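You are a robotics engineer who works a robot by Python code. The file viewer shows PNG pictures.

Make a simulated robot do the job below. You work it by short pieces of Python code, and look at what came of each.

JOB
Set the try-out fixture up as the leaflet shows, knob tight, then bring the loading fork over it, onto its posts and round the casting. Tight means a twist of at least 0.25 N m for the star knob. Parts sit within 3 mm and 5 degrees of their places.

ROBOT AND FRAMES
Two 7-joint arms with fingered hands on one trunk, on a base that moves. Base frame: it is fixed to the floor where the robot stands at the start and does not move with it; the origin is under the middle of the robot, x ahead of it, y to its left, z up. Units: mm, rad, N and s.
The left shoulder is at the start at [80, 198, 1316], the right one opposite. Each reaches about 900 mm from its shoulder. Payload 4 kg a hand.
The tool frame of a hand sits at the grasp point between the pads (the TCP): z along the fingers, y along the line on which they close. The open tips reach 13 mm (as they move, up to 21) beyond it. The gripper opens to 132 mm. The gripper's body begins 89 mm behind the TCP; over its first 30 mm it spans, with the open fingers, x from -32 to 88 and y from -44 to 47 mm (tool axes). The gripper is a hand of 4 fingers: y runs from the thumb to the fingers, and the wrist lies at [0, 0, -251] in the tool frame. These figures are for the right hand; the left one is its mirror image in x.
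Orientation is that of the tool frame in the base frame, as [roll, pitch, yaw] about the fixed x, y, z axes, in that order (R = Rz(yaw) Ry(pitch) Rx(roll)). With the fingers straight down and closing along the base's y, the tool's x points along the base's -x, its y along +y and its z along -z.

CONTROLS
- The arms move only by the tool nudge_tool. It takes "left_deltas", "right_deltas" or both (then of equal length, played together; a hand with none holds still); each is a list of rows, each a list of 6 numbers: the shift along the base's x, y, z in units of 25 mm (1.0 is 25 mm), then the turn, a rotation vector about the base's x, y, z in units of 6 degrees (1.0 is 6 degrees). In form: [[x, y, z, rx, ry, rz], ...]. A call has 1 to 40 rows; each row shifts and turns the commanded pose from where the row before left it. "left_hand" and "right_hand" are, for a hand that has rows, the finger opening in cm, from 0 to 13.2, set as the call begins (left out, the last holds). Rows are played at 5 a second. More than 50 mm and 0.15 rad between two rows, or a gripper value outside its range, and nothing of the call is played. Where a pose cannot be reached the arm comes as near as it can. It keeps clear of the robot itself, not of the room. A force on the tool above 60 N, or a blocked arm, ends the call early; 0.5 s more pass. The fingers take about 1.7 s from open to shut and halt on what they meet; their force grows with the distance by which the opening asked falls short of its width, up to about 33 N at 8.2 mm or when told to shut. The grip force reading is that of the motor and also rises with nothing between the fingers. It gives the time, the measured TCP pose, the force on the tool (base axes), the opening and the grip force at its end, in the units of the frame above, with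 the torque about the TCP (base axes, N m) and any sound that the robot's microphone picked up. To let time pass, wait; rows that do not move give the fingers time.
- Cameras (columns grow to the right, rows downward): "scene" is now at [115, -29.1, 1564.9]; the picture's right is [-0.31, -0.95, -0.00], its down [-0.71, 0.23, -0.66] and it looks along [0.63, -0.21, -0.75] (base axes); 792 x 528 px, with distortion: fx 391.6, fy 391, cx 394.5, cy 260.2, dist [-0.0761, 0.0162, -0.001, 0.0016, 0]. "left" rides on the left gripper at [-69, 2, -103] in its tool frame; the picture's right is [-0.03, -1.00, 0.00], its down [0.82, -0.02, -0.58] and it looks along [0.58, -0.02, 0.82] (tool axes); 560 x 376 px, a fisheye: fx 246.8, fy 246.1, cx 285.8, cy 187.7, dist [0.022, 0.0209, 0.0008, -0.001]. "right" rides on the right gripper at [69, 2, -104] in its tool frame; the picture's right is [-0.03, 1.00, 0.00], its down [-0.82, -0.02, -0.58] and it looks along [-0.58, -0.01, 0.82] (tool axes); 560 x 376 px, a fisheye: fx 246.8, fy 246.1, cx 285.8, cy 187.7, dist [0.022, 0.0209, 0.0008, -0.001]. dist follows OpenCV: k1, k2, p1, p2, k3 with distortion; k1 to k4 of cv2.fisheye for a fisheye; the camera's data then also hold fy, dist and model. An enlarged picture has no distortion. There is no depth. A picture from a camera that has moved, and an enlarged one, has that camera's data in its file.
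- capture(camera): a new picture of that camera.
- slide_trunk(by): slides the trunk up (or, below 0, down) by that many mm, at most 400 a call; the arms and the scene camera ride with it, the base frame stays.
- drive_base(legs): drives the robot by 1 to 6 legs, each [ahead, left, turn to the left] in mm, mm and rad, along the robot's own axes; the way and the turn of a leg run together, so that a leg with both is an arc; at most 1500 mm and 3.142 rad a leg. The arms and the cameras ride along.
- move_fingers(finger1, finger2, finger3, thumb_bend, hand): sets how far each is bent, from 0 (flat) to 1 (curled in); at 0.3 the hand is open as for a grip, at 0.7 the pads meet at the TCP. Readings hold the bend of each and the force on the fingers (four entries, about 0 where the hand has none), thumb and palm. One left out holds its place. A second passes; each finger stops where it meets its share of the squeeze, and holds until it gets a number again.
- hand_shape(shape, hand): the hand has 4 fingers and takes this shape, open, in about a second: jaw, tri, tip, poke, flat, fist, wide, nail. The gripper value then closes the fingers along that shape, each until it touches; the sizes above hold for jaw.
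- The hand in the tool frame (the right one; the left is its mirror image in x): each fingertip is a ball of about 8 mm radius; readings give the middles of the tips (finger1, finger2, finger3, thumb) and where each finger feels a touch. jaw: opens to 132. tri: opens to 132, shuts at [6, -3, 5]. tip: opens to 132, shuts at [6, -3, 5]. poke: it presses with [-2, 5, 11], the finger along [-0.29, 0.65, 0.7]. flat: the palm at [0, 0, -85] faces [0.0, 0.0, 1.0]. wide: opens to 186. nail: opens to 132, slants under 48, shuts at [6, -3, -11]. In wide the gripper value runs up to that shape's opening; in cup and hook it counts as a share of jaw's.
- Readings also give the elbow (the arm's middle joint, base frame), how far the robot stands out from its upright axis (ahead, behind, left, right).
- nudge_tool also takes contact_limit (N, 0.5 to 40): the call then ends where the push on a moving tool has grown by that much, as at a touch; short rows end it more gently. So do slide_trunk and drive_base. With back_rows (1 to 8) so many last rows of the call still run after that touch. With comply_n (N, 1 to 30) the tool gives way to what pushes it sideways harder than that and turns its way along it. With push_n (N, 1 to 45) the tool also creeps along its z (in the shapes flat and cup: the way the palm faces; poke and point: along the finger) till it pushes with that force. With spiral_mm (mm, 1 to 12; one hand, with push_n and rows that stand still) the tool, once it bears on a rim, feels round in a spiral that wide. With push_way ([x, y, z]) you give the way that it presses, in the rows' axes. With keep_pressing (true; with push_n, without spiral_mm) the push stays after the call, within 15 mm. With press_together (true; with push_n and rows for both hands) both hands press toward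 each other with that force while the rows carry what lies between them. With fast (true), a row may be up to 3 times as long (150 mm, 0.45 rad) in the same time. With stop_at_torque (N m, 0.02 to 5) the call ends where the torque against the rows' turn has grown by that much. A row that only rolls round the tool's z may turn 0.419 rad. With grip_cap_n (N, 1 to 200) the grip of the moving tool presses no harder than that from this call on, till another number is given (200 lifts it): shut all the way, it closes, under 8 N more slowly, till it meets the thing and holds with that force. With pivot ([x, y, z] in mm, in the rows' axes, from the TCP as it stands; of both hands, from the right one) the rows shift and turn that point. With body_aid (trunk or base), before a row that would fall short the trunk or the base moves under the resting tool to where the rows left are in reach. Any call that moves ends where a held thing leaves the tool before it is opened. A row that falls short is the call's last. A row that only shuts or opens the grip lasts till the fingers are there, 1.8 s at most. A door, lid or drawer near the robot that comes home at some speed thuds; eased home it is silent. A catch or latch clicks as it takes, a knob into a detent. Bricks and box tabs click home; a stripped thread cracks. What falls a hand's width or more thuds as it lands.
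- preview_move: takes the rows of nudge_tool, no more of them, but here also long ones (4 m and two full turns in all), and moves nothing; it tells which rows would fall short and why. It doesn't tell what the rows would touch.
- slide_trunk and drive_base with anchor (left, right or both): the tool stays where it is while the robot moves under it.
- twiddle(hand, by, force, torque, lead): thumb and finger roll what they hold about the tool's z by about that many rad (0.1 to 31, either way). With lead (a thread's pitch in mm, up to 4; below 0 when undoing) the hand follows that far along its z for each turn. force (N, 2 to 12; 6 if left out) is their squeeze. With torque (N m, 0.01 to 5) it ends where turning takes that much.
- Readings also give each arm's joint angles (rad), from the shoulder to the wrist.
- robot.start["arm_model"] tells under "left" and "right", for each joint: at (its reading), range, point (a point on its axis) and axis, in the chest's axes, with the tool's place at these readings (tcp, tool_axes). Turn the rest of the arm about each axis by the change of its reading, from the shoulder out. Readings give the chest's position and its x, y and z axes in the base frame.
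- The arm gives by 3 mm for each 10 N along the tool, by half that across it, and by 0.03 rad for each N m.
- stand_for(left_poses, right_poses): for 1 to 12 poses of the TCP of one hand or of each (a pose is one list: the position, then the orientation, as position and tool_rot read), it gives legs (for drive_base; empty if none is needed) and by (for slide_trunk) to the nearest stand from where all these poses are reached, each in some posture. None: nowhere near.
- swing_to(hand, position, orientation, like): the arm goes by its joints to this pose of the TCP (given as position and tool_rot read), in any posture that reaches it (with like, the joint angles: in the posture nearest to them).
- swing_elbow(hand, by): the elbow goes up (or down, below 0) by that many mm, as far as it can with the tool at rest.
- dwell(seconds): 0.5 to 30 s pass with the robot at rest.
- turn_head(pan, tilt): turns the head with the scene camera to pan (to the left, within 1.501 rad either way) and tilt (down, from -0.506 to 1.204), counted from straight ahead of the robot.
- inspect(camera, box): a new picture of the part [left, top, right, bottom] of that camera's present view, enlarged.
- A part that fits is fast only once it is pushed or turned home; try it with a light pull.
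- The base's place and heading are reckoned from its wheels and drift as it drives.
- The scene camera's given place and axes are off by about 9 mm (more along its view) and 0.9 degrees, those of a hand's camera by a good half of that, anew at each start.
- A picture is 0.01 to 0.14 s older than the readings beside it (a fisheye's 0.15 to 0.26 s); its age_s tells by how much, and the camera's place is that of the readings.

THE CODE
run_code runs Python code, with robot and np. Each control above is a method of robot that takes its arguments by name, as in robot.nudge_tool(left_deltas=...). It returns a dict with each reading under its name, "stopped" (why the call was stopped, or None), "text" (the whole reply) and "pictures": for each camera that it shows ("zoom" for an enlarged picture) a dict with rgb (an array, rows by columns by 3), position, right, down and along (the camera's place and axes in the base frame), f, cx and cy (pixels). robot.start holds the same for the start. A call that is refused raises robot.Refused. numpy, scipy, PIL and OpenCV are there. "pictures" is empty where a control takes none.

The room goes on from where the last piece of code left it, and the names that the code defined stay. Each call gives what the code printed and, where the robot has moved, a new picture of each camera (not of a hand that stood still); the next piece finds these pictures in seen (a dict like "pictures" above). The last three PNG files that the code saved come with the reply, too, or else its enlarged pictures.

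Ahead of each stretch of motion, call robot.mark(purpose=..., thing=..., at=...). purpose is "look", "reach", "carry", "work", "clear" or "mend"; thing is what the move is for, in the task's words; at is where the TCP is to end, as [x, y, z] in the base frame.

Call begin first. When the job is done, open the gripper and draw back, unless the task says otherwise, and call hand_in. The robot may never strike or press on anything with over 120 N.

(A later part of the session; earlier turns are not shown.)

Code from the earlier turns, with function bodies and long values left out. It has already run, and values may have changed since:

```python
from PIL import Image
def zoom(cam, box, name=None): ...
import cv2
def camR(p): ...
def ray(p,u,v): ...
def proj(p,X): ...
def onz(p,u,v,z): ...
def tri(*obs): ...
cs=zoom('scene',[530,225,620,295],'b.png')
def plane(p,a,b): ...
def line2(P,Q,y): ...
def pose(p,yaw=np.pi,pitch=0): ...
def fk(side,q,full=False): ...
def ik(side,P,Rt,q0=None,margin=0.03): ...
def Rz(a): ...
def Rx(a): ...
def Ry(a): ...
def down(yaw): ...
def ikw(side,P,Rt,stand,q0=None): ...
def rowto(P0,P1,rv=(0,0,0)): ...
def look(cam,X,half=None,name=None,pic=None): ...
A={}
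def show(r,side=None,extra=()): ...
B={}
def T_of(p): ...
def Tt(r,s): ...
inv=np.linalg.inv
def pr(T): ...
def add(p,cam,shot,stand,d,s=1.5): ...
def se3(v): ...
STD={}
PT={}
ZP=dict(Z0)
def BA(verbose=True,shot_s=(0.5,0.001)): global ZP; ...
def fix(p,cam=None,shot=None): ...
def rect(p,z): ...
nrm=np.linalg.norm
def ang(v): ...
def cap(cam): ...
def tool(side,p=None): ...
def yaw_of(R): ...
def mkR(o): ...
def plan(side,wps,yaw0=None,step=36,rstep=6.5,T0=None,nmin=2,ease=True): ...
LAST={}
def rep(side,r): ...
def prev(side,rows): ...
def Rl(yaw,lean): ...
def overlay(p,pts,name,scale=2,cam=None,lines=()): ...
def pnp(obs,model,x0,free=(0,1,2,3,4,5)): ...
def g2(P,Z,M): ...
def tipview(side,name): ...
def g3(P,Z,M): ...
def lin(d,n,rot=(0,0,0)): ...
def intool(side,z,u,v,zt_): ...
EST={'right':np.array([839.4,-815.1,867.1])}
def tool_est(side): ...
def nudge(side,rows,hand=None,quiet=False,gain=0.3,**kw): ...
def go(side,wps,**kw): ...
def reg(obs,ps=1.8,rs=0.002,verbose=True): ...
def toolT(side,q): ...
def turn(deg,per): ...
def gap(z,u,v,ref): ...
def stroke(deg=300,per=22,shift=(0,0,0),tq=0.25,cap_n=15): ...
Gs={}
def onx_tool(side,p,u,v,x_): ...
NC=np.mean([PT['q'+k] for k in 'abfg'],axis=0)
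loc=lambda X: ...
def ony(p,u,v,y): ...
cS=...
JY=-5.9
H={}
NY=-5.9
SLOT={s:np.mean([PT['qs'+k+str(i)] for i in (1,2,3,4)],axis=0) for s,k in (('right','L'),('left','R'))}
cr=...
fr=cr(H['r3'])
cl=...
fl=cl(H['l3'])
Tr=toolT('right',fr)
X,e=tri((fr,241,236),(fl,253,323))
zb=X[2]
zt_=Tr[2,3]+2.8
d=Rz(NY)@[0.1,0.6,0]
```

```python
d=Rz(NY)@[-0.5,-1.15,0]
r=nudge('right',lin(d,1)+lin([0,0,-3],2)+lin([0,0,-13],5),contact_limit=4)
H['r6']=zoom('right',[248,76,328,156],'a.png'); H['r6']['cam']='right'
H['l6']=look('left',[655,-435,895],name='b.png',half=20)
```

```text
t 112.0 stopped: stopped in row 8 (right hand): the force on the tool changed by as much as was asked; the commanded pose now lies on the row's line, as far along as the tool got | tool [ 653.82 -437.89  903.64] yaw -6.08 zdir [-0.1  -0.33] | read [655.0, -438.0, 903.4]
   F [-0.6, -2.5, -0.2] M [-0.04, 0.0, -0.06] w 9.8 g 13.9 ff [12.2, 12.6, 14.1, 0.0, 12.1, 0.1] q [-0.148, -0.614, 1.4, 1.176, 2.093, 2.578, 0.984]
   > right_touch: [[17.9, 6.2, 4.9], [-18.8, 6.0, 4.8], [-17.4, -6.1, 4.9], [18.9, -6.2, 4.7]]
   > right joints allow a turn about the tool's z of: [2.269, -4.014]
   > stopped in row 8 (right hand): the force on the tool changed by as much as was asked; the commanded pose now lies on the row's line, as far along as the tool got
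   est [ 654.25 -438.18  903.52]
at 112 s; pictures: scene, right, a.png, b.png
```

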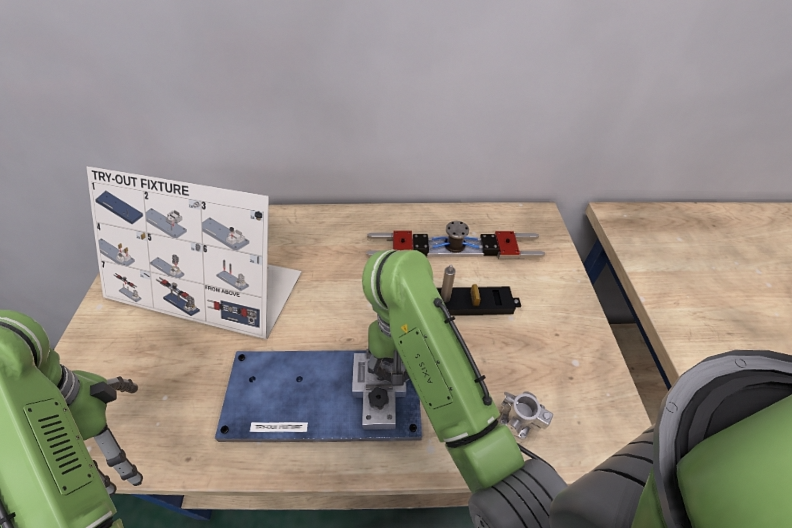

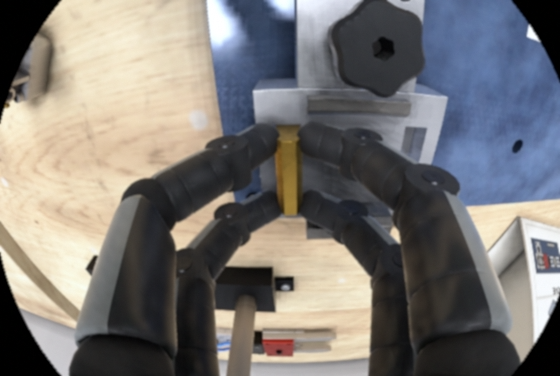

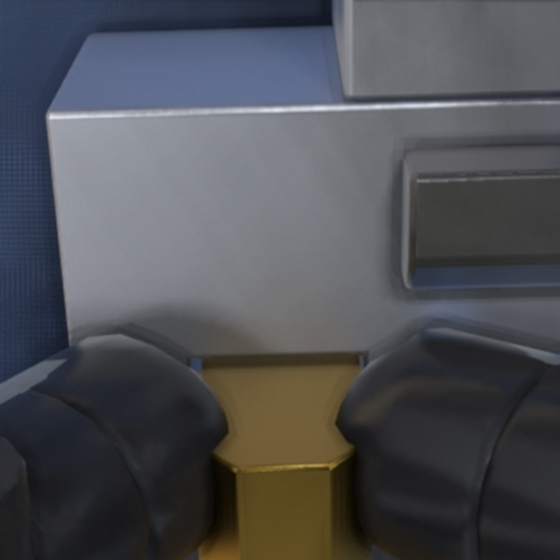

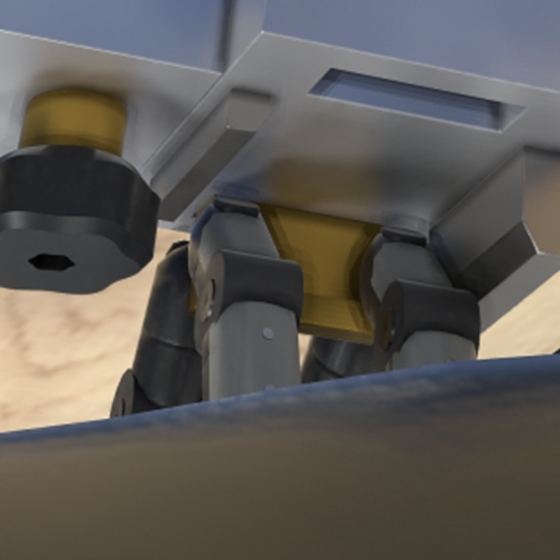

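```python
P=EST['right']; jl=np.array([816.4,-629.7,889.6])
side=Rz(JY)@[0,-1,0]
rows=go('right',[(P+[0,0,26],NY),([700,-560,938],JY),(np.r_[(jl+Rz(JY)@[-35,-18,0])[:2],925],JY),(np.r_[(jl+3*side)[:2],908],JY)])
if prev('right',rows):
    robot.mark(purpose='clear',thing='brass jaw',at=[654,-438,930])
    r=nudge('right',[[0]*6],hand=2.2,quiet=True)
    robot.mark(purpose='reach',thing='second brass jaw',at=[float(jl[0]),float(jl[1]),887])
    r=nudge('right',rows)
    H['r7']=zoom('right',[170,50,410,250],'a.png'); H['r7']['cam']='right'
    H['l7']=look('left',[650,-420,900],name='b.png',half=40)
    H['s7']=look('scene',[820,-600,930],name='c.png')
```

```text
11 rows: every row is in reach
t 116.7 stopped: None | tool [ 815.19 -630.98  905.53] yaw -5.91 zdir [0.04 0.11] | read [817.3, -632.6, 906.9]
   F [0.2, 0.7, 0.2] M [0.02, 0.02, -0.02] w 21.4 g 0.0 ff [0.0, 0.0, 0.0, 0.0, 0.1, 0.0] q [0.367, 0.086, 1.117, 0.634, 2.286, 2.325, 0.656]
   > right joints allow a turn about the tool's z of: [2.793, -3.84]
   est [ 816.14 -632.42  907.46]
at 117 s; pictures: scene, right, a.png, b.png, c.png
```

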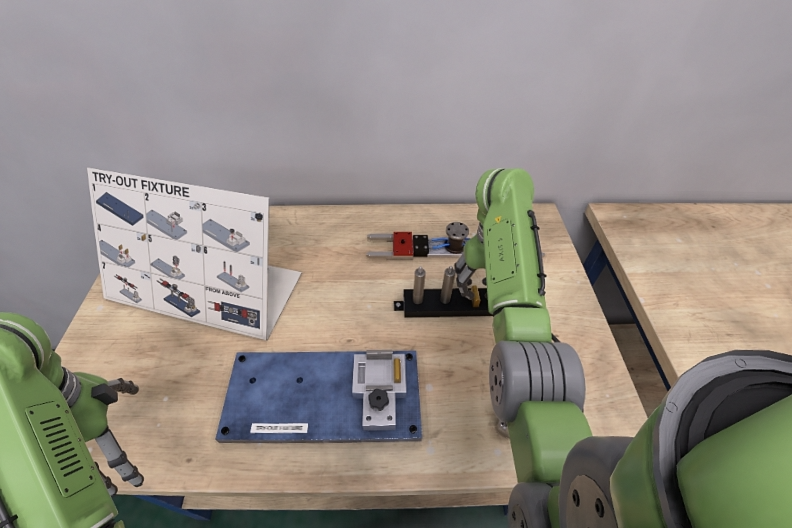

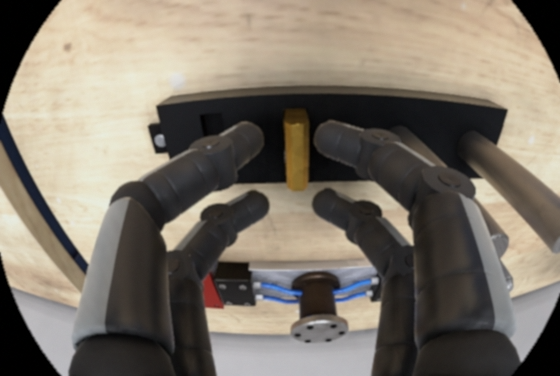

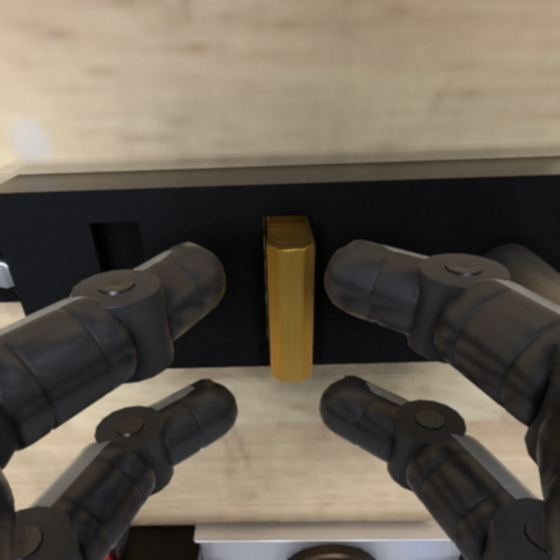

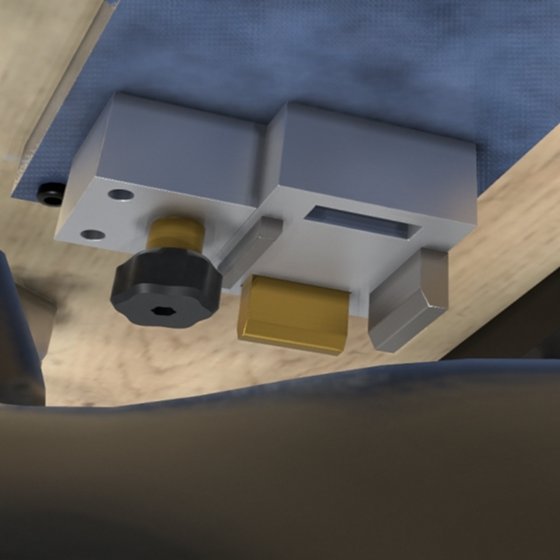

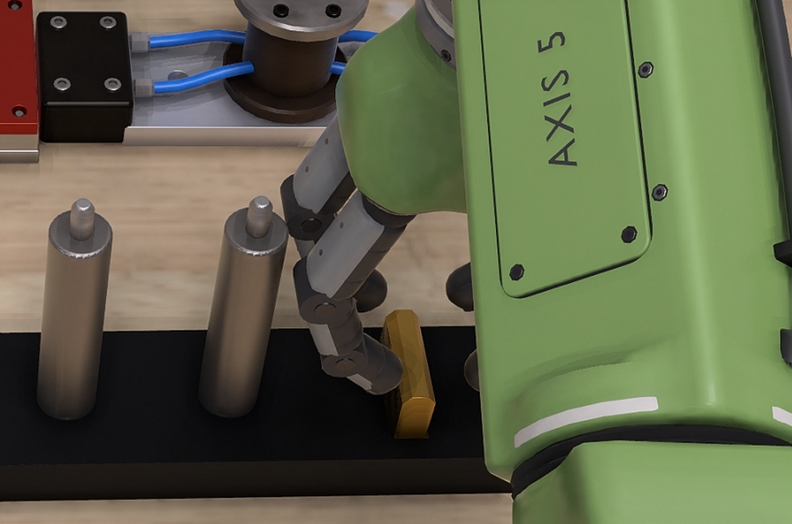

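```python
cr=reg([(H['r7'],{'tkNR':(20,175),'tspot3':(28,140)}),(cap('right'),{'kNR':(157,105),'kNL':(507,110)})]); fr=cr(H['r7'])
Tr=toolT('right',fr); print('tool',Tr[:3,3])
pp=[onz(fr,*uv,889.6) for uv in ((279,250),(303,250),(281,381),(303,380))]; c=np.mean(pp,axis=0); dv=pp[2]+pp[3]-pp[0]-pp[1]
print(c,ang(dv),nrm(dv)/2,'delta',c-Tr[:3,3])
dl=c-Tr[:3,3]; dl[2]+=-2.8
if nrm(dl[:2])<6:
    EST['right']=Tr[:3,3].copy()
    r=nudge('right',lin([dl[0],dl[1]-1.0,-4],1)+lin([0,0,dl[2]+4],3),contact_limit=5)
    if not r['stopped']:
        r=nudge('right',lin([0.1,1.0,0],1)+[[0]*6],hand=0,grip_cap_n=14,quiet=True)
        r=nudge('right',[[0]*6])
    H['r8']=zoom('right',[220,90,360,230],'a.png'); H['r8']['cam']='right'
```

```text
reg right shift(world) [-0.44 -2.21  2.12] rot [-0.01 -0.01 -0.05] rms px 0.9
tool [ 814.76 -633.22  907.65]
[ 816.04 -629.57  889.6 ] -5.599467812286847 39.85160348865044 delta [  1.29   3.64 -18.05]
t 118.0 stopped: None | tool [ 818.95 -629.8   885.91] yaw -5.89 zdir [0.12 0.2 ] | read [818.2, -629.7, 886.1]
   F [-0.1, 0.2, 0.0] M [0.01, -0.04, 0.01] w 21.4 g 0.0 ff [0.1, 0.0, 0.0, 0.0, 0.1, 0.0] q [0.36, 0.094, 1.051, 0.658, 2.328, 2.262, 0.705]
   > right joints allow a turn about the tool's z of: [2.443, -3.84]
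   est [ 816.8  -630.33  886.56]
t 119.7 stopped: None | tool [ 817.9  -629.14  885.28] yaw -5.90 zdir [0.15 0.03] | read [818.9, -628.3, 884.6]
   F [-0.6, -1.1, 0.6] M [-0.05, -0.02, 0.04] w 9.6 g 13.9 ff [11.0, 11.9, 12.0, 0.1, 12.4, 0.0] q [0.356, 0.093, 1.049, 0.66, 2.328, 2.258, 0.709]
   > left_mean force: [0.26, -0.1, 0.73]
   > right_mean force: [-0.29, -1.82, 0.06]
   > right_touch: [[17.6, 5.8, 4.2], [-17.0, 6.3, 4.0], [-17.7, -5.7, 5.4], [18.7, -5.9, 4.4]]
   > right joints allow a turn about the tool's z of: [2.443, -3.84]
   est [ 817.33 -629.16  886.04]
at 120 s; pictures: scene, right, a.png
```

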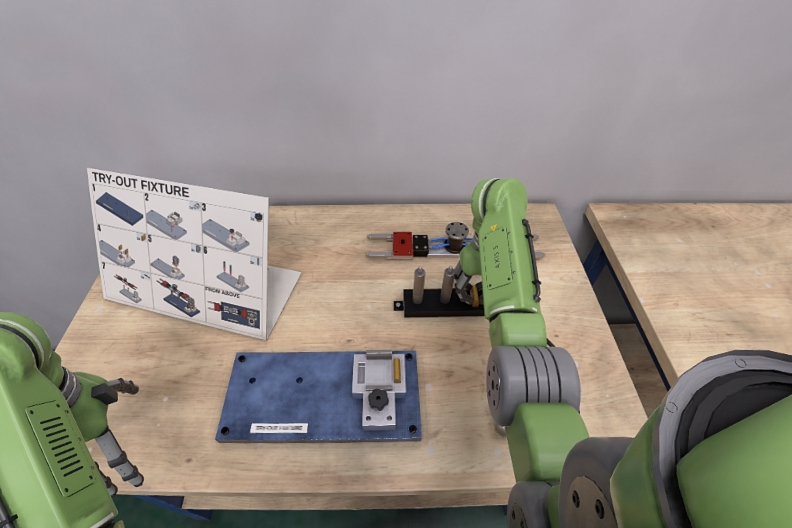

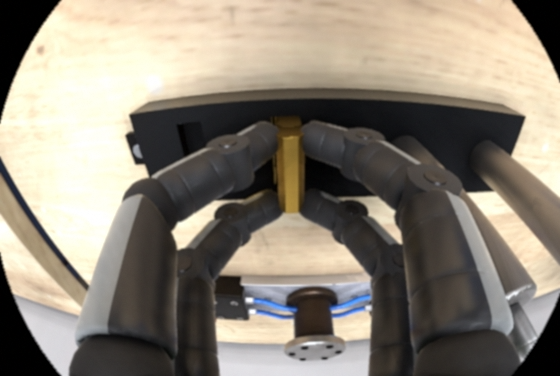

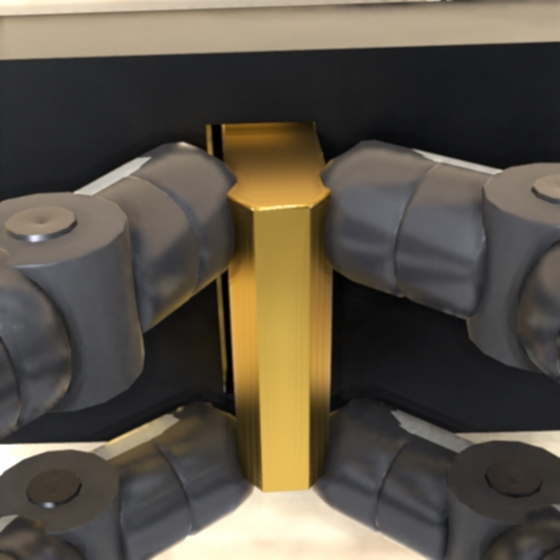

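```python
P=EST['right']; sl=SLOT['left']
rows=go('right',[(P+[0,-0.7,22],JY),(P+[-22,-3,42],JY),([715,-570,944],JY),([sl[0]+1,sl[1]-25,943],NY),([sl[0]+1,sl[1],924],NY)])
if prev('right',rows):
    robot.mark(purpose='carry',thing='second brass jaw',at=[float(sl[0]),float(sl[1]),903])
    r=nudge('right',rows)
    H['r9']=zoom('right',[200,60,380,240],'a.png'); H['r9']['cam']='right'
    H['r9b']=zoom('right',[248,76,328,156],'c.png'); H['r9b']['cam']='right'
    H['l9']=look('left',[660,-385,895],name='b.png',half=24)
```

```text
12 rows: every row is in reach
t 123.1 stopped: None | tool [ 662.16 -372.51  922.67] yaw -5.94 zdir [-0.03 -0.04] | read [662.0, -374.6, 923.3]
   F [0.4, -0.6, -1.0] M [-0.01, 0.01, 0.02] w 9.5 g 13.9 ff [11.8, 11.6, 11.7, 0.0, 11.5, 0.1] q [-0.298, -0.454, 1.367, 1.063, 2.075, 2.604, 1.114]
   > right_touch: [[17.8, 6.3, 3.9], [-17.9, 6.0, 3.3], [-16.6, -5.9, 4.9], [19.1, -5.6, 5.0]]
   > right joints allow a turn about the tool's z of: [2.094, -4.189]
   est [ 662.22 -372.95  923.7 ]
at 123 s; pictures: scene, right, a.png, c.png, b.png
```

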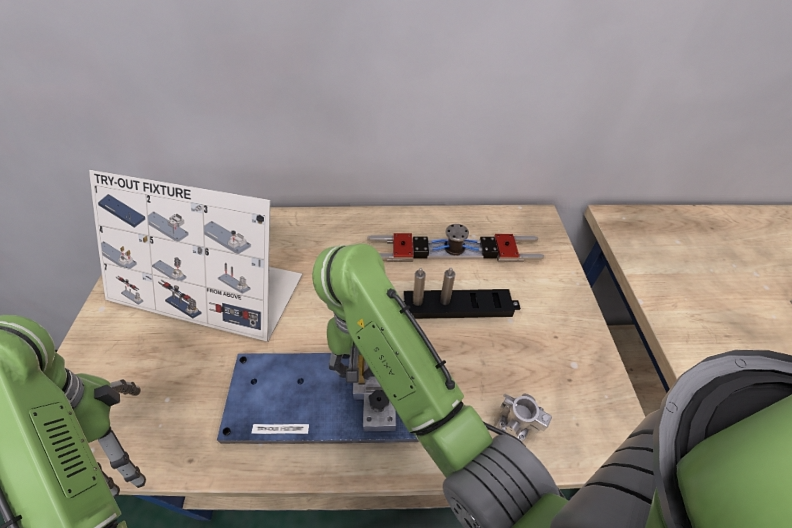

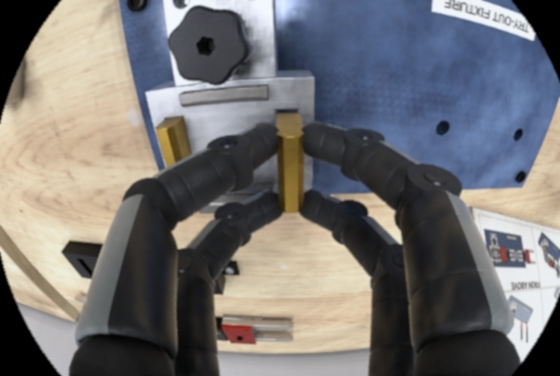

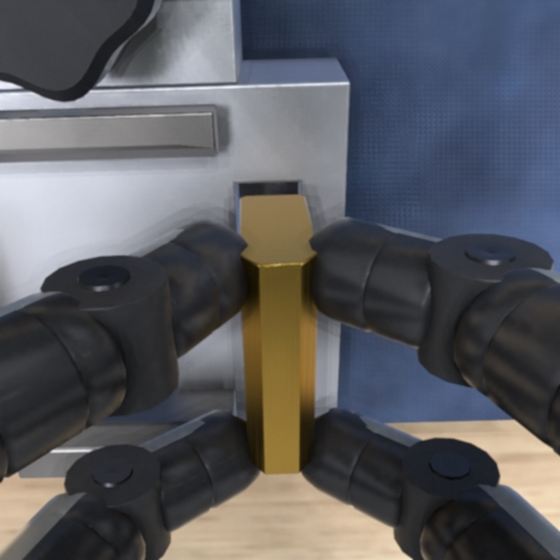

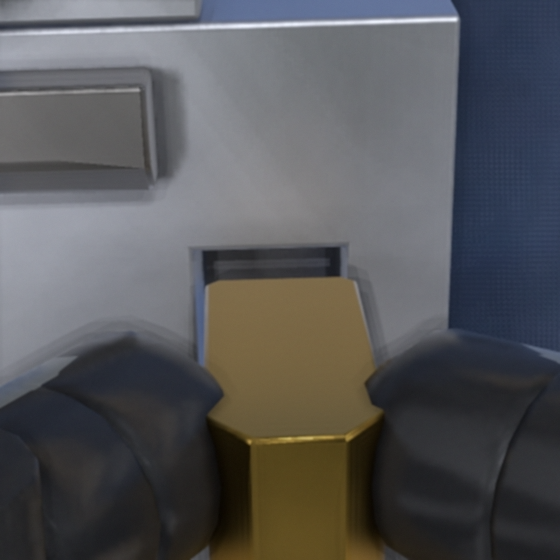

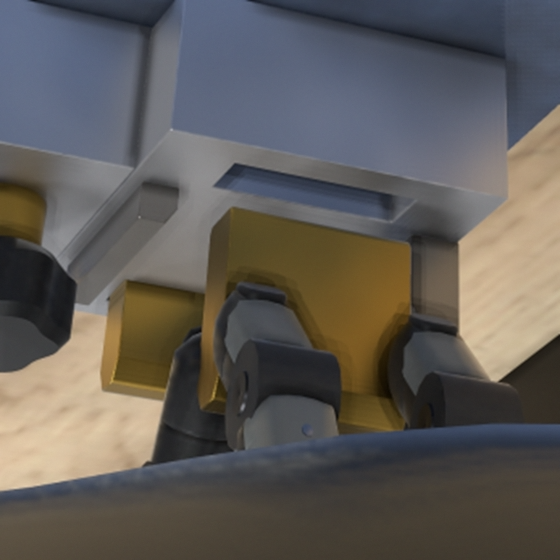

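```python
cr=reg([(H['r9b'],{'qf':(459,17),'qsR1':(189,247),'qsR2':(349,243)}),(H['r9'],{'qf':(350,82)})]); fr=cr(H['r9b']); fr2=cr(H['r9'])
cl=reg([(H['l9'],{'qf':(173,129),'qg':(507,198),'qsR2':(235,163),'qsR3':(416,200),'qsR1':(213,186),'qsR4':(396,221)})]); fl=cl(H['l9'])
Tr=toolT('right',fr); print('tool',Tr[:3,3],yaw_of(Tr[:3,:3]))
X,e=tri((fr,354,278),(fl,232,207)); print('bottom near-left',loc(X),e); zb=X[2]
print('bottom near-right',loc(onz(fr,207,281,zb)),'far-left',ony(fl,411,243,loc(X)[1]))
for uv in ((258,265),(301,264),(264,473),(300,472)): print('top',loc(onz(fr2,*uv,zb+30)))
print('slot near',loc(onz(fr,189,247,NC[2])),loc(onz(fr,349,243,NC[2])), 'side',ony(fl,235,163,39.3),ony(fl,416,200,39.3))
```

```text
reg right shift(world) [ 1.9   1.06 -0.87] rot [-0.02  0.04 -0.06] rms px 1.7
reg left shift(world) [-0.06  0.12  0.27] rot [-0.   -0.03 -0.01] rms px 1.3
tool [ 664.11 -371.39  921.81] -5.87269808884767
bottom near-left [-20.35  39.53   8.24] [0.1, 0.1]
bottom near-right [-20.31  28.08   8.24] far-left [19.18 39.53  8.43]
top [-19.98  31.58  38.24]
top [-19.96  37.78  38.24]
top [19.55 31.24 38.24]
top [19.49 37.64 38.24]
slot near [-20.51  26.33   0.  ] [-20.46  39.51   0.  ] side [-20.55  39.3    0.15] [20.27 39.3   0.28]
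at 123 s; pictures: none, as the robot has not moved
```

```python
EST['right']=Tr[:3,3].copy()
d=Rz(NY)@[0.4,-1.0,0]
r=nudge('right',lin(d+[0,0,-6.5],2))
H['r10']=zoom('right',[248,76,328,156],'c.png'); H['r10']['cam']='right'
H['l10']=look('left',[660,-385,895],name='b.png',half=24)
```

```text
t 123.9 stopped: None | tool [ 662.02 -372.51  917.22] yaw -6.02 zdir [ 0.01 -0.04] | read [663.2, -373.1, 917.7]
   F [0.1, 0.1, -1.6] M [-0.01, -0.02, 0.01] w 9.5 g 14.3 ff [11.8, 11.5, 11.7, 0.1, 11.6, 0.1] q [-0.298, -0.445, 1.339, 1.075, 2.091, 2.587, 1.127]
   > right_touch: [[18.0, 6.2, 4.1], [-16.8, 5.1, 4.0], [-16.8, -6.3, 5.3], [19.1, -6.1, 5.0]]
   > right joints allow a turn about the tool's z of: [2.094, -4.189]
   est [ 663.87 -372.54  915.96]
at 124 s; pictures: scene, right, c.png, b.png
```

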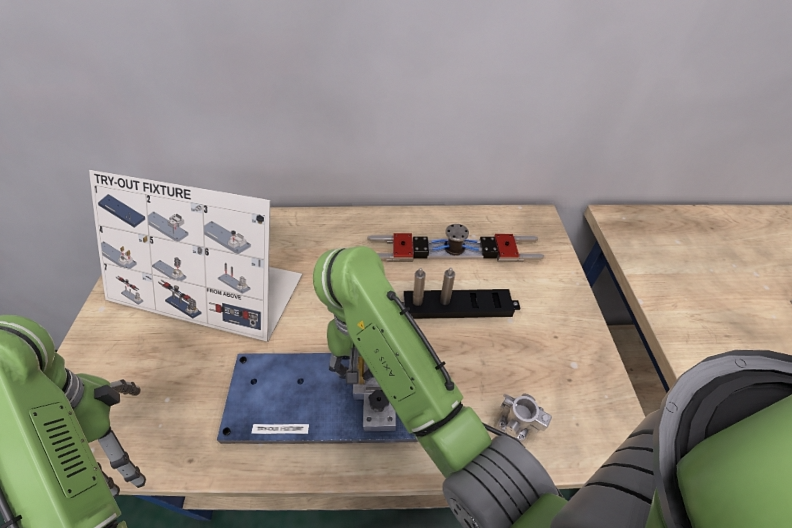

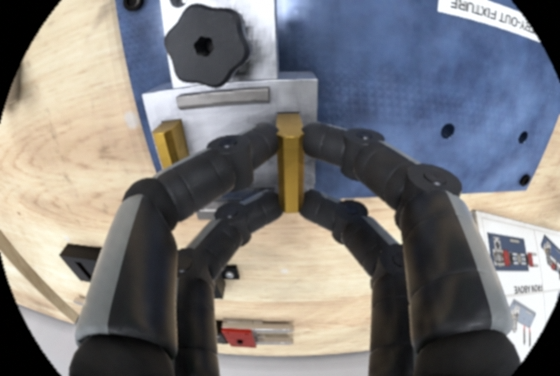

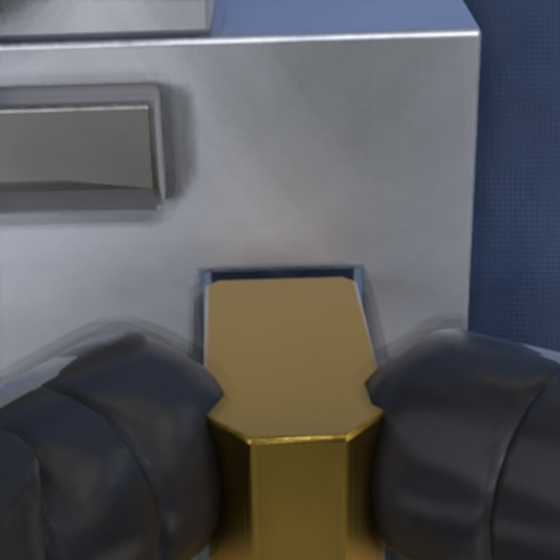

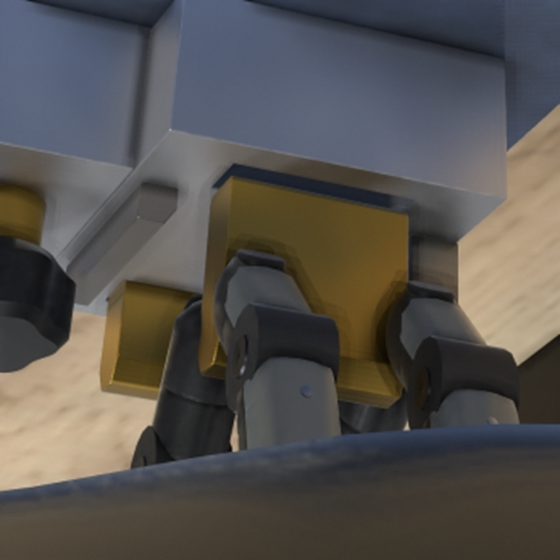

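```python
d=Rz(NY)@[0.6,0,0]
r=nudge('right',lin(d+[0,0,-0.5],1)+lin([0,0,-3],2)+lin([0,0,-14],5),contact_limit=4)
H['l11']=look('left',[660,-385,895],name='b.png',half=24)
```

```text
t 125.7 stopped: stopped in row 7 (right hand): the force on the tool changed by as much as was asked; the commanded pose now lies on the row's line, as far along as the tool got | tool [ 662.79 -373.59  910.28] yaw -5.99 zdir [-0.01  0.05] | read [664.1, -374.0, 909.6]
   F [-2.7, 0.3, -0.6] M [0.03, 0.0, -0.01] w 9.5 g 13.9 ff [11.9, 12.6, 15.0, 0.0, 11.6, 0.0] q [-0.297, -0.436, 1.306, 1.091, 2.108, 2.564, 1.145]
   > right_touch: [[17.6, 6.4, 2.8], [-18.5, 5.6, 4.1], [-18.1, -6.1, 4.9], [19.3, -6.5, 5.0]]
   > right joints allow a turn about the tool's z of: [2.094, -4.363]
   > stopped in row 7 (right hand): the force on the tool changed by as much as was asked; the commanded pose now lies on the row's line, as far along as the tool got
   est [ 664.16 -372.96  909.94]
at 126 s; pictures: scene, right, b.png
```

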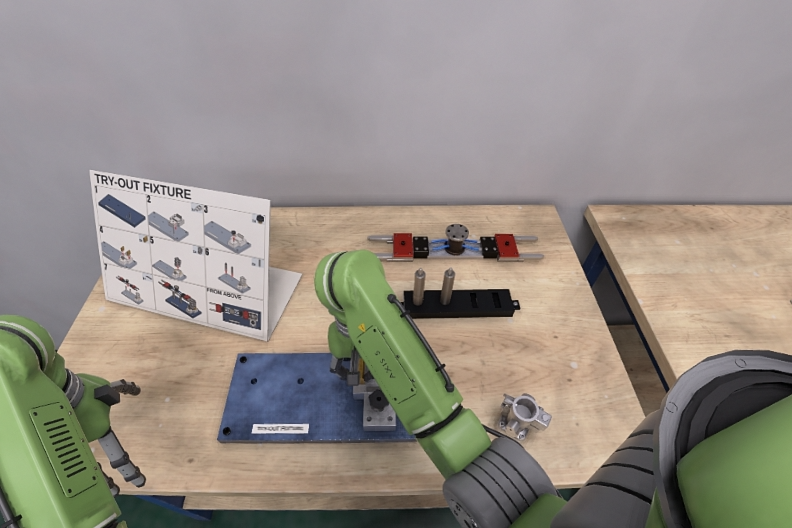

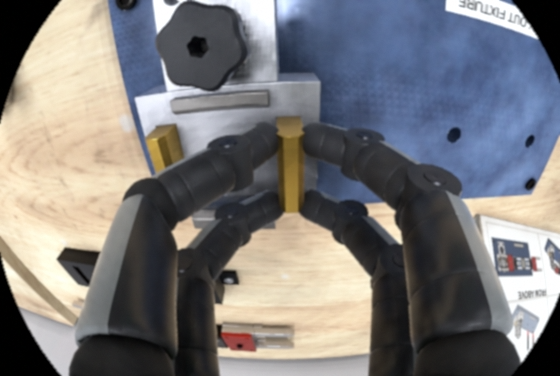

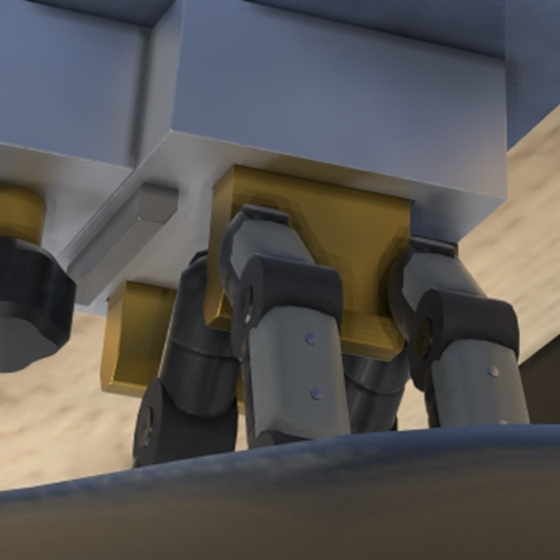

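```python
d=Rz(NY)@[-0.9,0,0]
r=nudge('right',lin(d+[0,0,-1],1)+lin([0,0,-9],4),contact_limit=6)
H['l12']=look('left',[660,-385,895],name='b.png',half=24)
```

```text
t 127.0 stopped: stopped in row 4 (right hand): the force on the tool changed by as much as was asked; the commanded pose now lies on the row's line, as far along as the tool got | tool [ 663.09 -373.37  909.37] yaw -6.04 zdir [ 0.05 -0.07] | read [662.5, -373.1, 910.8]
   F [-1.1, 1.3, -0.7] M [0.0, -0.09, -0.03] w 9.6 g 13.7 ff [11.8, 13.4, 17.8, 0.0, 11.4, 0.0] q [-0.298, -0.436, 1.299, 1.096, 2.108, 2.56, 1.148]
   > right_touch: [[18.3, 6.4, 4.0], [-17.3, 5.6, 4.4], [-18.9, -7.0, 4.7], [18.8, -5.8, 5.3]]
   > right joints allow a turn about the tool's z of: [2.094, -4.363]
   > stopped in row 4 (right hand): the force on the tool changed by as much as was asked; the commanded pose now lies on the row's line, as far along as the tool got
   est [ 663.12 -372.98  910.08]
at 127 s; pictures: scene, b.png
```

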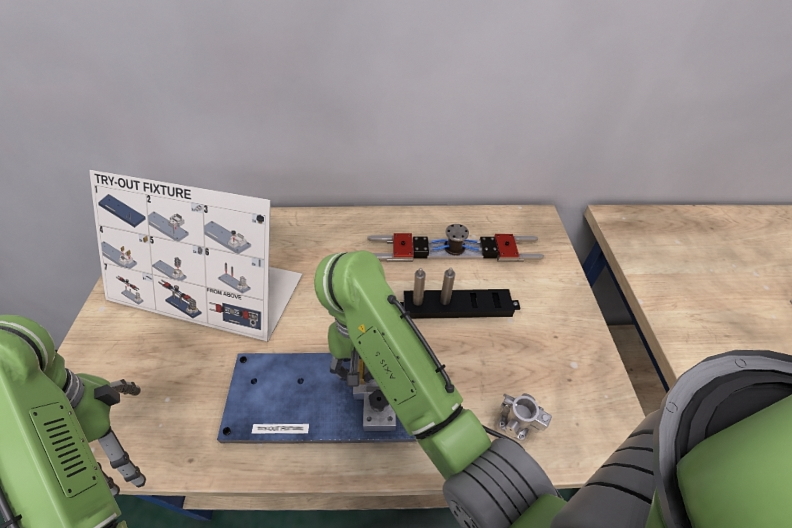

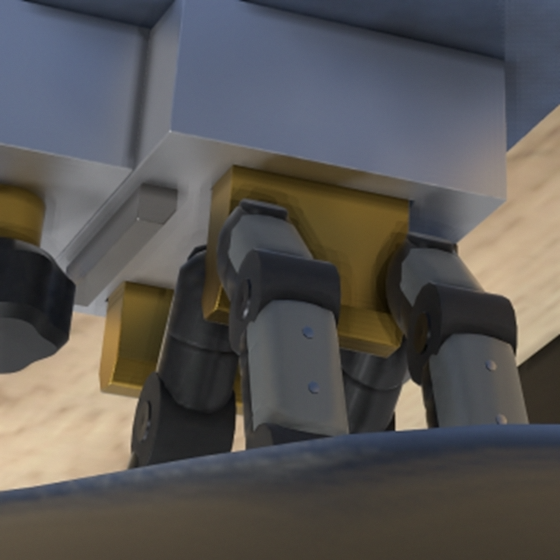

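```python
robot.mark(purpose='clear',thing='second brass jaw',at=[661,-373,940])
r=nudge('right',[[0]*6],hand=2.0)
H['l13']=look('left',[660,-385,895],name='b.png',half=24)
```

```text
t 128.1 stopped: None | tool [ 662.63 -373.67  908.95] yaw -5.99 zdir [-0.05 -0.04] | read [662.1, -373.3, 910.4]
   F [-0.6, 0.5, 1.3] M [-0.01, -0.01, 0.0] w 19.8 g 0.1 ff [0.1, 0.0, 1.2, 0.0, 0.0, 0.0] q [-0.298, -0.438, 1.299, 1.098, 2.11, 2.562, 1.147]
   > left_mean force: [0.15, 0.11, -0.07]
   > right_mean force: [-0.81, 0.79, 0.57]
   > right_touch: [-, -, [-24.9, -15.8, 7.5], -]
   > right joints allow a turn about the tool's z of: [2.094, -4.363]
   est [ 663.12 -372.98  910.08]
at 128 s; pictures: scene, right, b.png
```

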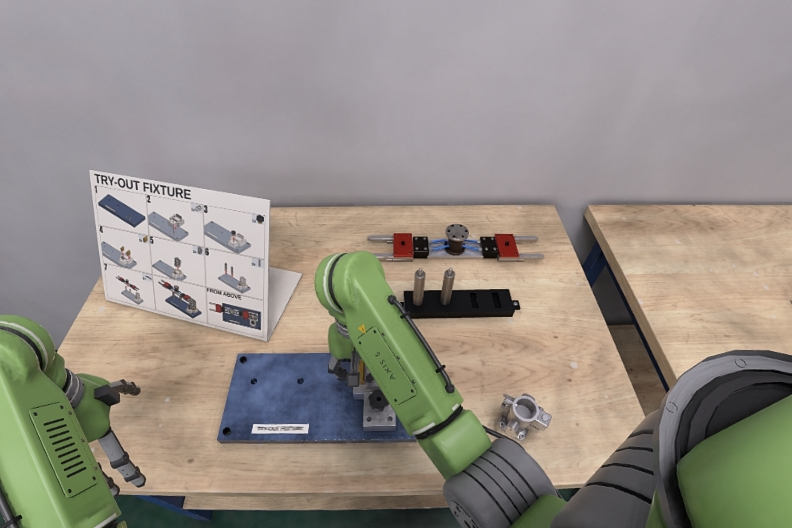

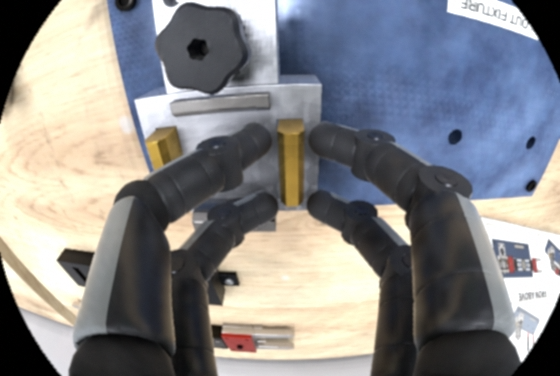

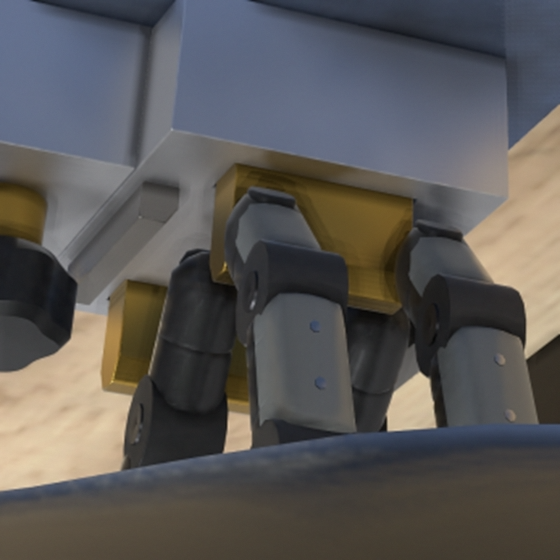

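```python
Image.fromarray(A['r_cast']['rgb']).save('a.png')
Image.fromarray(cv2.resize(Gs['cast']['rgb'][180:524,260:660],None,fx=2.5,fy=2.5,interpolation=cv2.INTER_CUBIC)).save('b.png')
Image.fromarray(cv2.resize(B['l_cast']['rgb'][90:390,50:400],None,fx=2.5,fy=2.5,interpolation=cv2.INTER_CUBIC)).save('c.png')
```

```text
at 128 s; pictures: a.png, b.png, c.png
```

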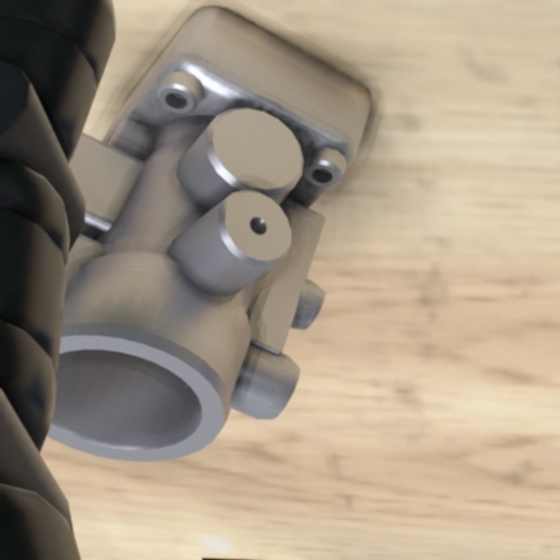

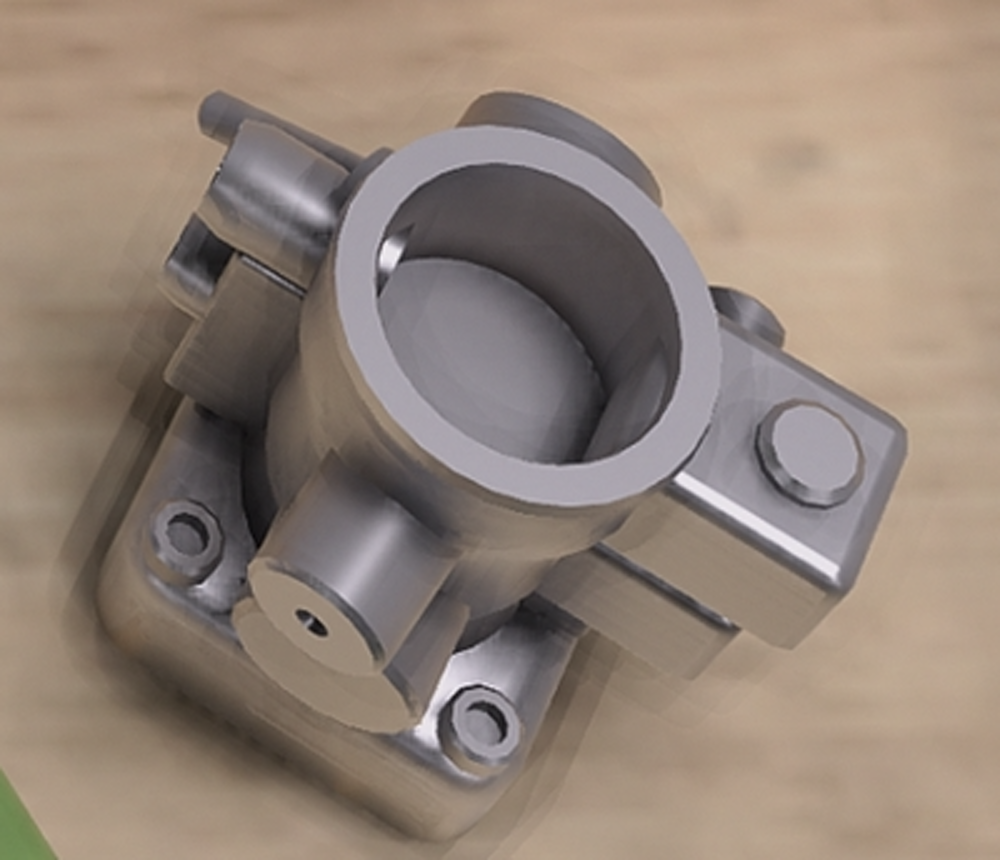

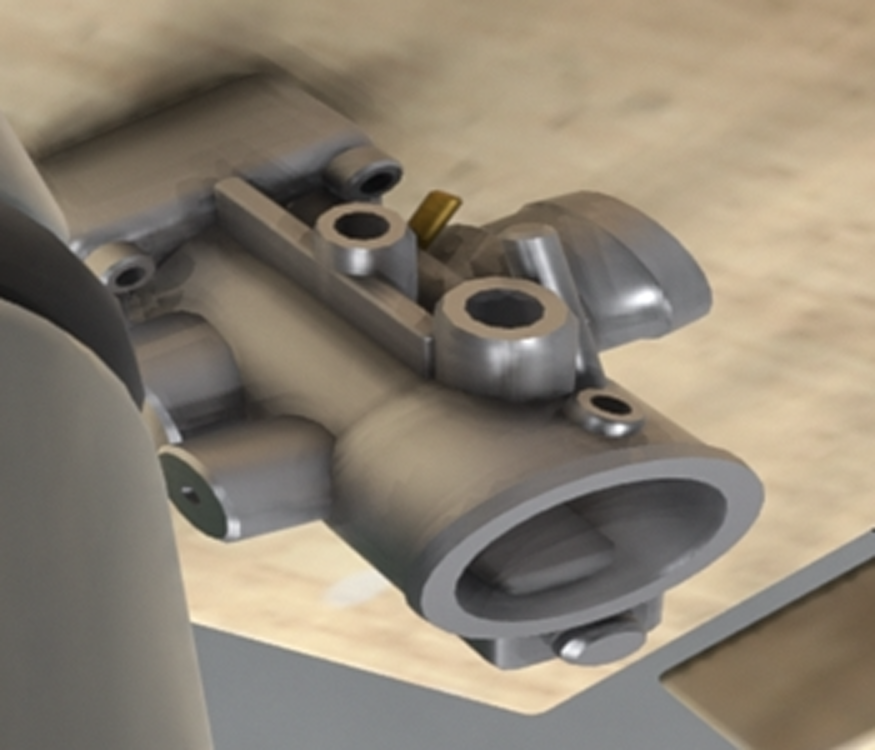

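```python
def w0(q):   # stand 0 pictures into the present frame
    C0=np.eye(4); C0[:3,3]=[650,-380,850]; T=C0@se3(STD[0])@inv(C0)@T_of(q); q=dict(q); q.update(position=T[:3,3],right=T[:3,0],down=T[:3,1],along=T[:3,2]); return q
vS=cS(Gs['cast']); vS0=w0(fix(cs,'scene','S0')); vR0=w0(fix(A['r_cast'],'right','R0')); vL=fix(B['l_cast'],'left','L1')
g=lambda u,v:(260+(u+.5)/2.5-.5,180+(v+.5)/2.5-.5); l=lambda u,v:(50+(u+.5)/2.5-.5,90+(v+.5)/2.5-.5)
CP={}
for k,ob in {'tube':[(vS,*g(528,315)),(vS0,436,190),(vL,*l(592,547)),(vR0,125,398)],
 'scNL':[(vS,*g(186,535)),(vS0,295,344),(vL,*l(131,273)),(vR0,323,175)],
 'scNR':[(vS,*g(483,722)),(vR0,177,98)],
 'boss':[(vS,*g(311,622)),(vS0,376,322),(vL,*l(191,493)),(vR0,259,225)],
 'blk':[(vS,*g(810,448)),(vL,*l(607,642))],
 'lb':[(vS,*g(222,170)),(vL,*l(505,308))],
 }.items():
    CP[k],e=tri(*ob); print(k,CP[k],e)
CP['scFL']=onz(vL,*l(379,181),CP['scNL'][2])
cy=ang(CP['scNL']-CP['scNR'])-90; print('yaw',cy,ang(CP['scFL']-CP['scNL']),ang(CP['tube']-CP['boss']),ang(CP['tube']-CP['blk'])-90)
cl_=lambda X:Rz(-cy)@(X-np.r_[CP['tube'][:2],ZP['table']])
for k in CP: print(k,cl_(CP[k]))
zt_=CP['tube'][2]
for uv in ((336,270),(720,350),(490,124),(565,506)): print('rim',nrm((onz(vS,*g(*uv),zt_)-CP['tube'])[:2]))
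for uv in ((100,615),(440,840),(250,745)): print('foot',cl_(onz(vS,*g(*uv),ZP['table'])))
for uv in ((212,7),(370,95),(290,42),(150,65)): print('foot R0',cl_(onz(vR0,*uv,ZP['table'])))
for uv in ((905,432),(845,590),(675,475)): print('block',cl_(onz(vS,*g(*uv),CP['blk'][2]-2)))
print('rear boss',tri((vS,*g(580,115)),(vL,*l(705,310)))[0], cl_(tri((vS,*g(580,115)),(vL,*l(705,310)))[0]))
print('thin pin',cl_(tri((vS,*g(205,112)),(vL,*l(528,232)))[0]),'small boss',cl_(tri((vS,*g(360,165)),(vL,*l(612,405)))[0]))
```

```text
tube [ 546.3  -637.43  931.28] [0.9, 0.7, 0.9, 1.1]
scNL [ 544.62 -609.99  870.44] [0.5, 0.2, 0.5, 0.2]
scNR [ 518.46 -638.97  870.35] [0.3, 0.3]
boss [ 522.78 -610.18  905.61] [0.4, 0.1, 0.3, 0.1]
blk [ 527.36 -664.67  930.83] [0.4, 0.4]
lb [ 574.11 -614.79  910.67] [0.5, 0.5]
yaw -42.07378168081634 -42.85074245347046 -49.20995126504778 -34.817470776929376
tube [ 0.    0.   88.82]
scNL [-19.64  19.25  27.99]
scNR [-19.64 -19.8   27.89]
boss [-35.72   4.47  63.16]
blk [  4.19 -32.91  88.37]
lb [ 5.47 35.44 68.21]
scFL [20.17 18.71 27.99]
rim 21.630377554599512
rim 21.990406812857387
rim 21.72478165000339
rim 22.477692778444194
foot [-23.56  23.07   0.  ]
foot [-23.96 -23.18   0.  ]
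foot [-27.16   0.85   0.  ]
foot R0 [-23.35 -23.16   0.  ]
foot R0 [-23.39  22.95   0.  ]
foot R0 [-25.9   -2.45   0.  ]
foot R0 [  4.84 -26.26   0.  ]
block [ 12.82 -41.52  86.37]
block [ -8.19 -42.07  86.37]
block [ -7.06 -21.6   86.37]
rear boss [ 577.66 -663.72  902.17] [40.89  1.5  59.71]
thin pin [14.79 40.09 60.46] small boss [ 9.21 22.31 80.69]
at 128 s; pictures: none, as the robot has not moved
```

```python
q=np.array(r['right_joint angles']); print(r['chest position'],r['trunk travel left (down, up)'])
STAND=(213,-378.5,11.85,1316)
ct=CP['tube']; gyc=cy-0.3+90
for cz in (1316,1376,1426):
    print(cz)
    for nm,P_,y in (('pick',[ct[0],ct[1],927],gyc),('above',[ct[0],ct[1],960],gyc),('mid',[600,-540,1000],65),('over',[NC[0],NC[1],1003],84),('place',[NC[0],NC[1],974],84),('post',[824,-565,985],-6),('hole',[672,-254,985],20)):
        print('  ',nm,*ikw('right',P_,down(y),STAND[:3]+(cz,),np.r_[q[:6],-0.5]))
```

```text
[215.9, -378.8, 1313.2] [-723.0, 117.0]
1316
   pick [ 0.57 -1.08  1.39  1.67  2.05  2.63 -0.72] 0.0008940162008991058
   above [ 0.57 -1.12  1.5   1.67  1.87  2.83 -0.9 ] 0.4265597250070699
   mid [ 0.15 -1.06  1.63  1.53  1.87  2.83 -0.78] 21.33303667350564
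   over [-0.22 -0.57  1.63  1.02  1.87  2.83 -0.74] 15.444271265421774
   place [-0.22 -0.59  1.63  0.98  1.96  2.74 -0.66] 0.0004958055772066656
   post [0.23 0.23 0.98 0.85 1.87 2.83 0.39] 0.0006820485810549365
   hole [-0.51 -0.01  1.24  0.82  1.87  2.83  0.67] 0.0006081887316988422
1376
   pick [ 0.57 -0.96  1.15  1.68  2.24  2.39 -0.53] 0.0007850746748230866
   above [ 0.57 -1.02  1.27  1.69  2.14  2.53 -0.63] 0.0008014261722794055
   mid [ 0.15 -0.97  1.51  1.46  2.02  2.67 -0.63] 0.0004859041498203603
   over [-0.22 -0.55  1.47  1.07  2.03  2.66 -0.58] 0.00021572605124198926
   place [-0.22 -0.51  1.33  1.15  2.1   2.58 -0.51] 6.816099636258429e-05
   post [0.23 0.22 0.79 0.94 2.11 2.56 0.62] 0.0009413341469796399
   hole [-0.51  0.07  0.83  1.13  1.95  2.75  0.75] 0.0009694101199865352
1426
   pick [ 0.57 -0.89  1.01  1.63  2.38  2.18 -0.39] 0.0009592906303331508
   above [ 0.57 -0.94  1.1   1.67  2.29  2.32 -0.48] 0.0008173446730103292
   mid [ 0.15 -0.86  1.26  1.53  2.15  2.51 -0.5 ] 0.0004764083673630073
   over [-0.22 -0.49  1.24  1.18  2.16  2.5  -0.46] 0.00013188587222573355
   place [-0.22 -0.46  1.14  1.2   2.24  2.39 -0.37] 0.0002669340703964876
   post [0.23 0.21 0.72 0.91 2.28 2.33 0.8 ] 0.001066736240174895
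   hole [-0.51  0.04  0.78  1.08  2.2   2.45  1.  ] 0.0010713987685398252
at 128 s; pictures: none, as the robot has not moved
```

```python
robot.mark(purpose='clear',thing='second brass jaw',at=[663,-373,1000])
r=robot.slide_trunk(by=90); LAST['right']=r; EST['right']=EST['right']+[0,0,90]; rep('right',r)
rows=go('right',[([570,-590,985],35),([ct[0],ct[1],958],gyc)],rstep=8)
if prev('right',rows):
    robot.mark(purpose='reach',thing='casting',at=[float(ct[0]),float(ct[1]),927])
    r=nudge('right',rows,hand=6.0)
    I={}
    I['r']=zoom('right',[170,30,410,270],'a.png'); I['r']['cam']='right'
    I['l']=look('left',[650,-405,900],name='b.png',half=40)
    I['s']=look('scene',[640,-405,900],name='c.png')
```

```text
t 129.7 stopped: None | tool [ 662.42 -372.67  997.96] yaw -5.97 zdir [-0.11  0.05] | read [663.0, -374.2, 999.5]
   F [-1.1, -0.3, 0.0] M [-0.01, 0.01, 0.0] w 20.2 g 0.0 ff [0.1, 0.1, 0.1, 0.1, 0.0, 0.1] q [-0.297, -0.449, 1.326, 1.077, 2.115, 2.555, 1.15]
10 rows: right hand would fall short: row 6, 7, 8, 9, 10 (row 6: the arm would meet the robot's body; short by 19.0 mm and 0.07 rad; another posture of the arm reaches the last pose; with body_aid the robot looks for a place from which the rows are in reach)
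at 130 s; pictures: scene, right, left
```

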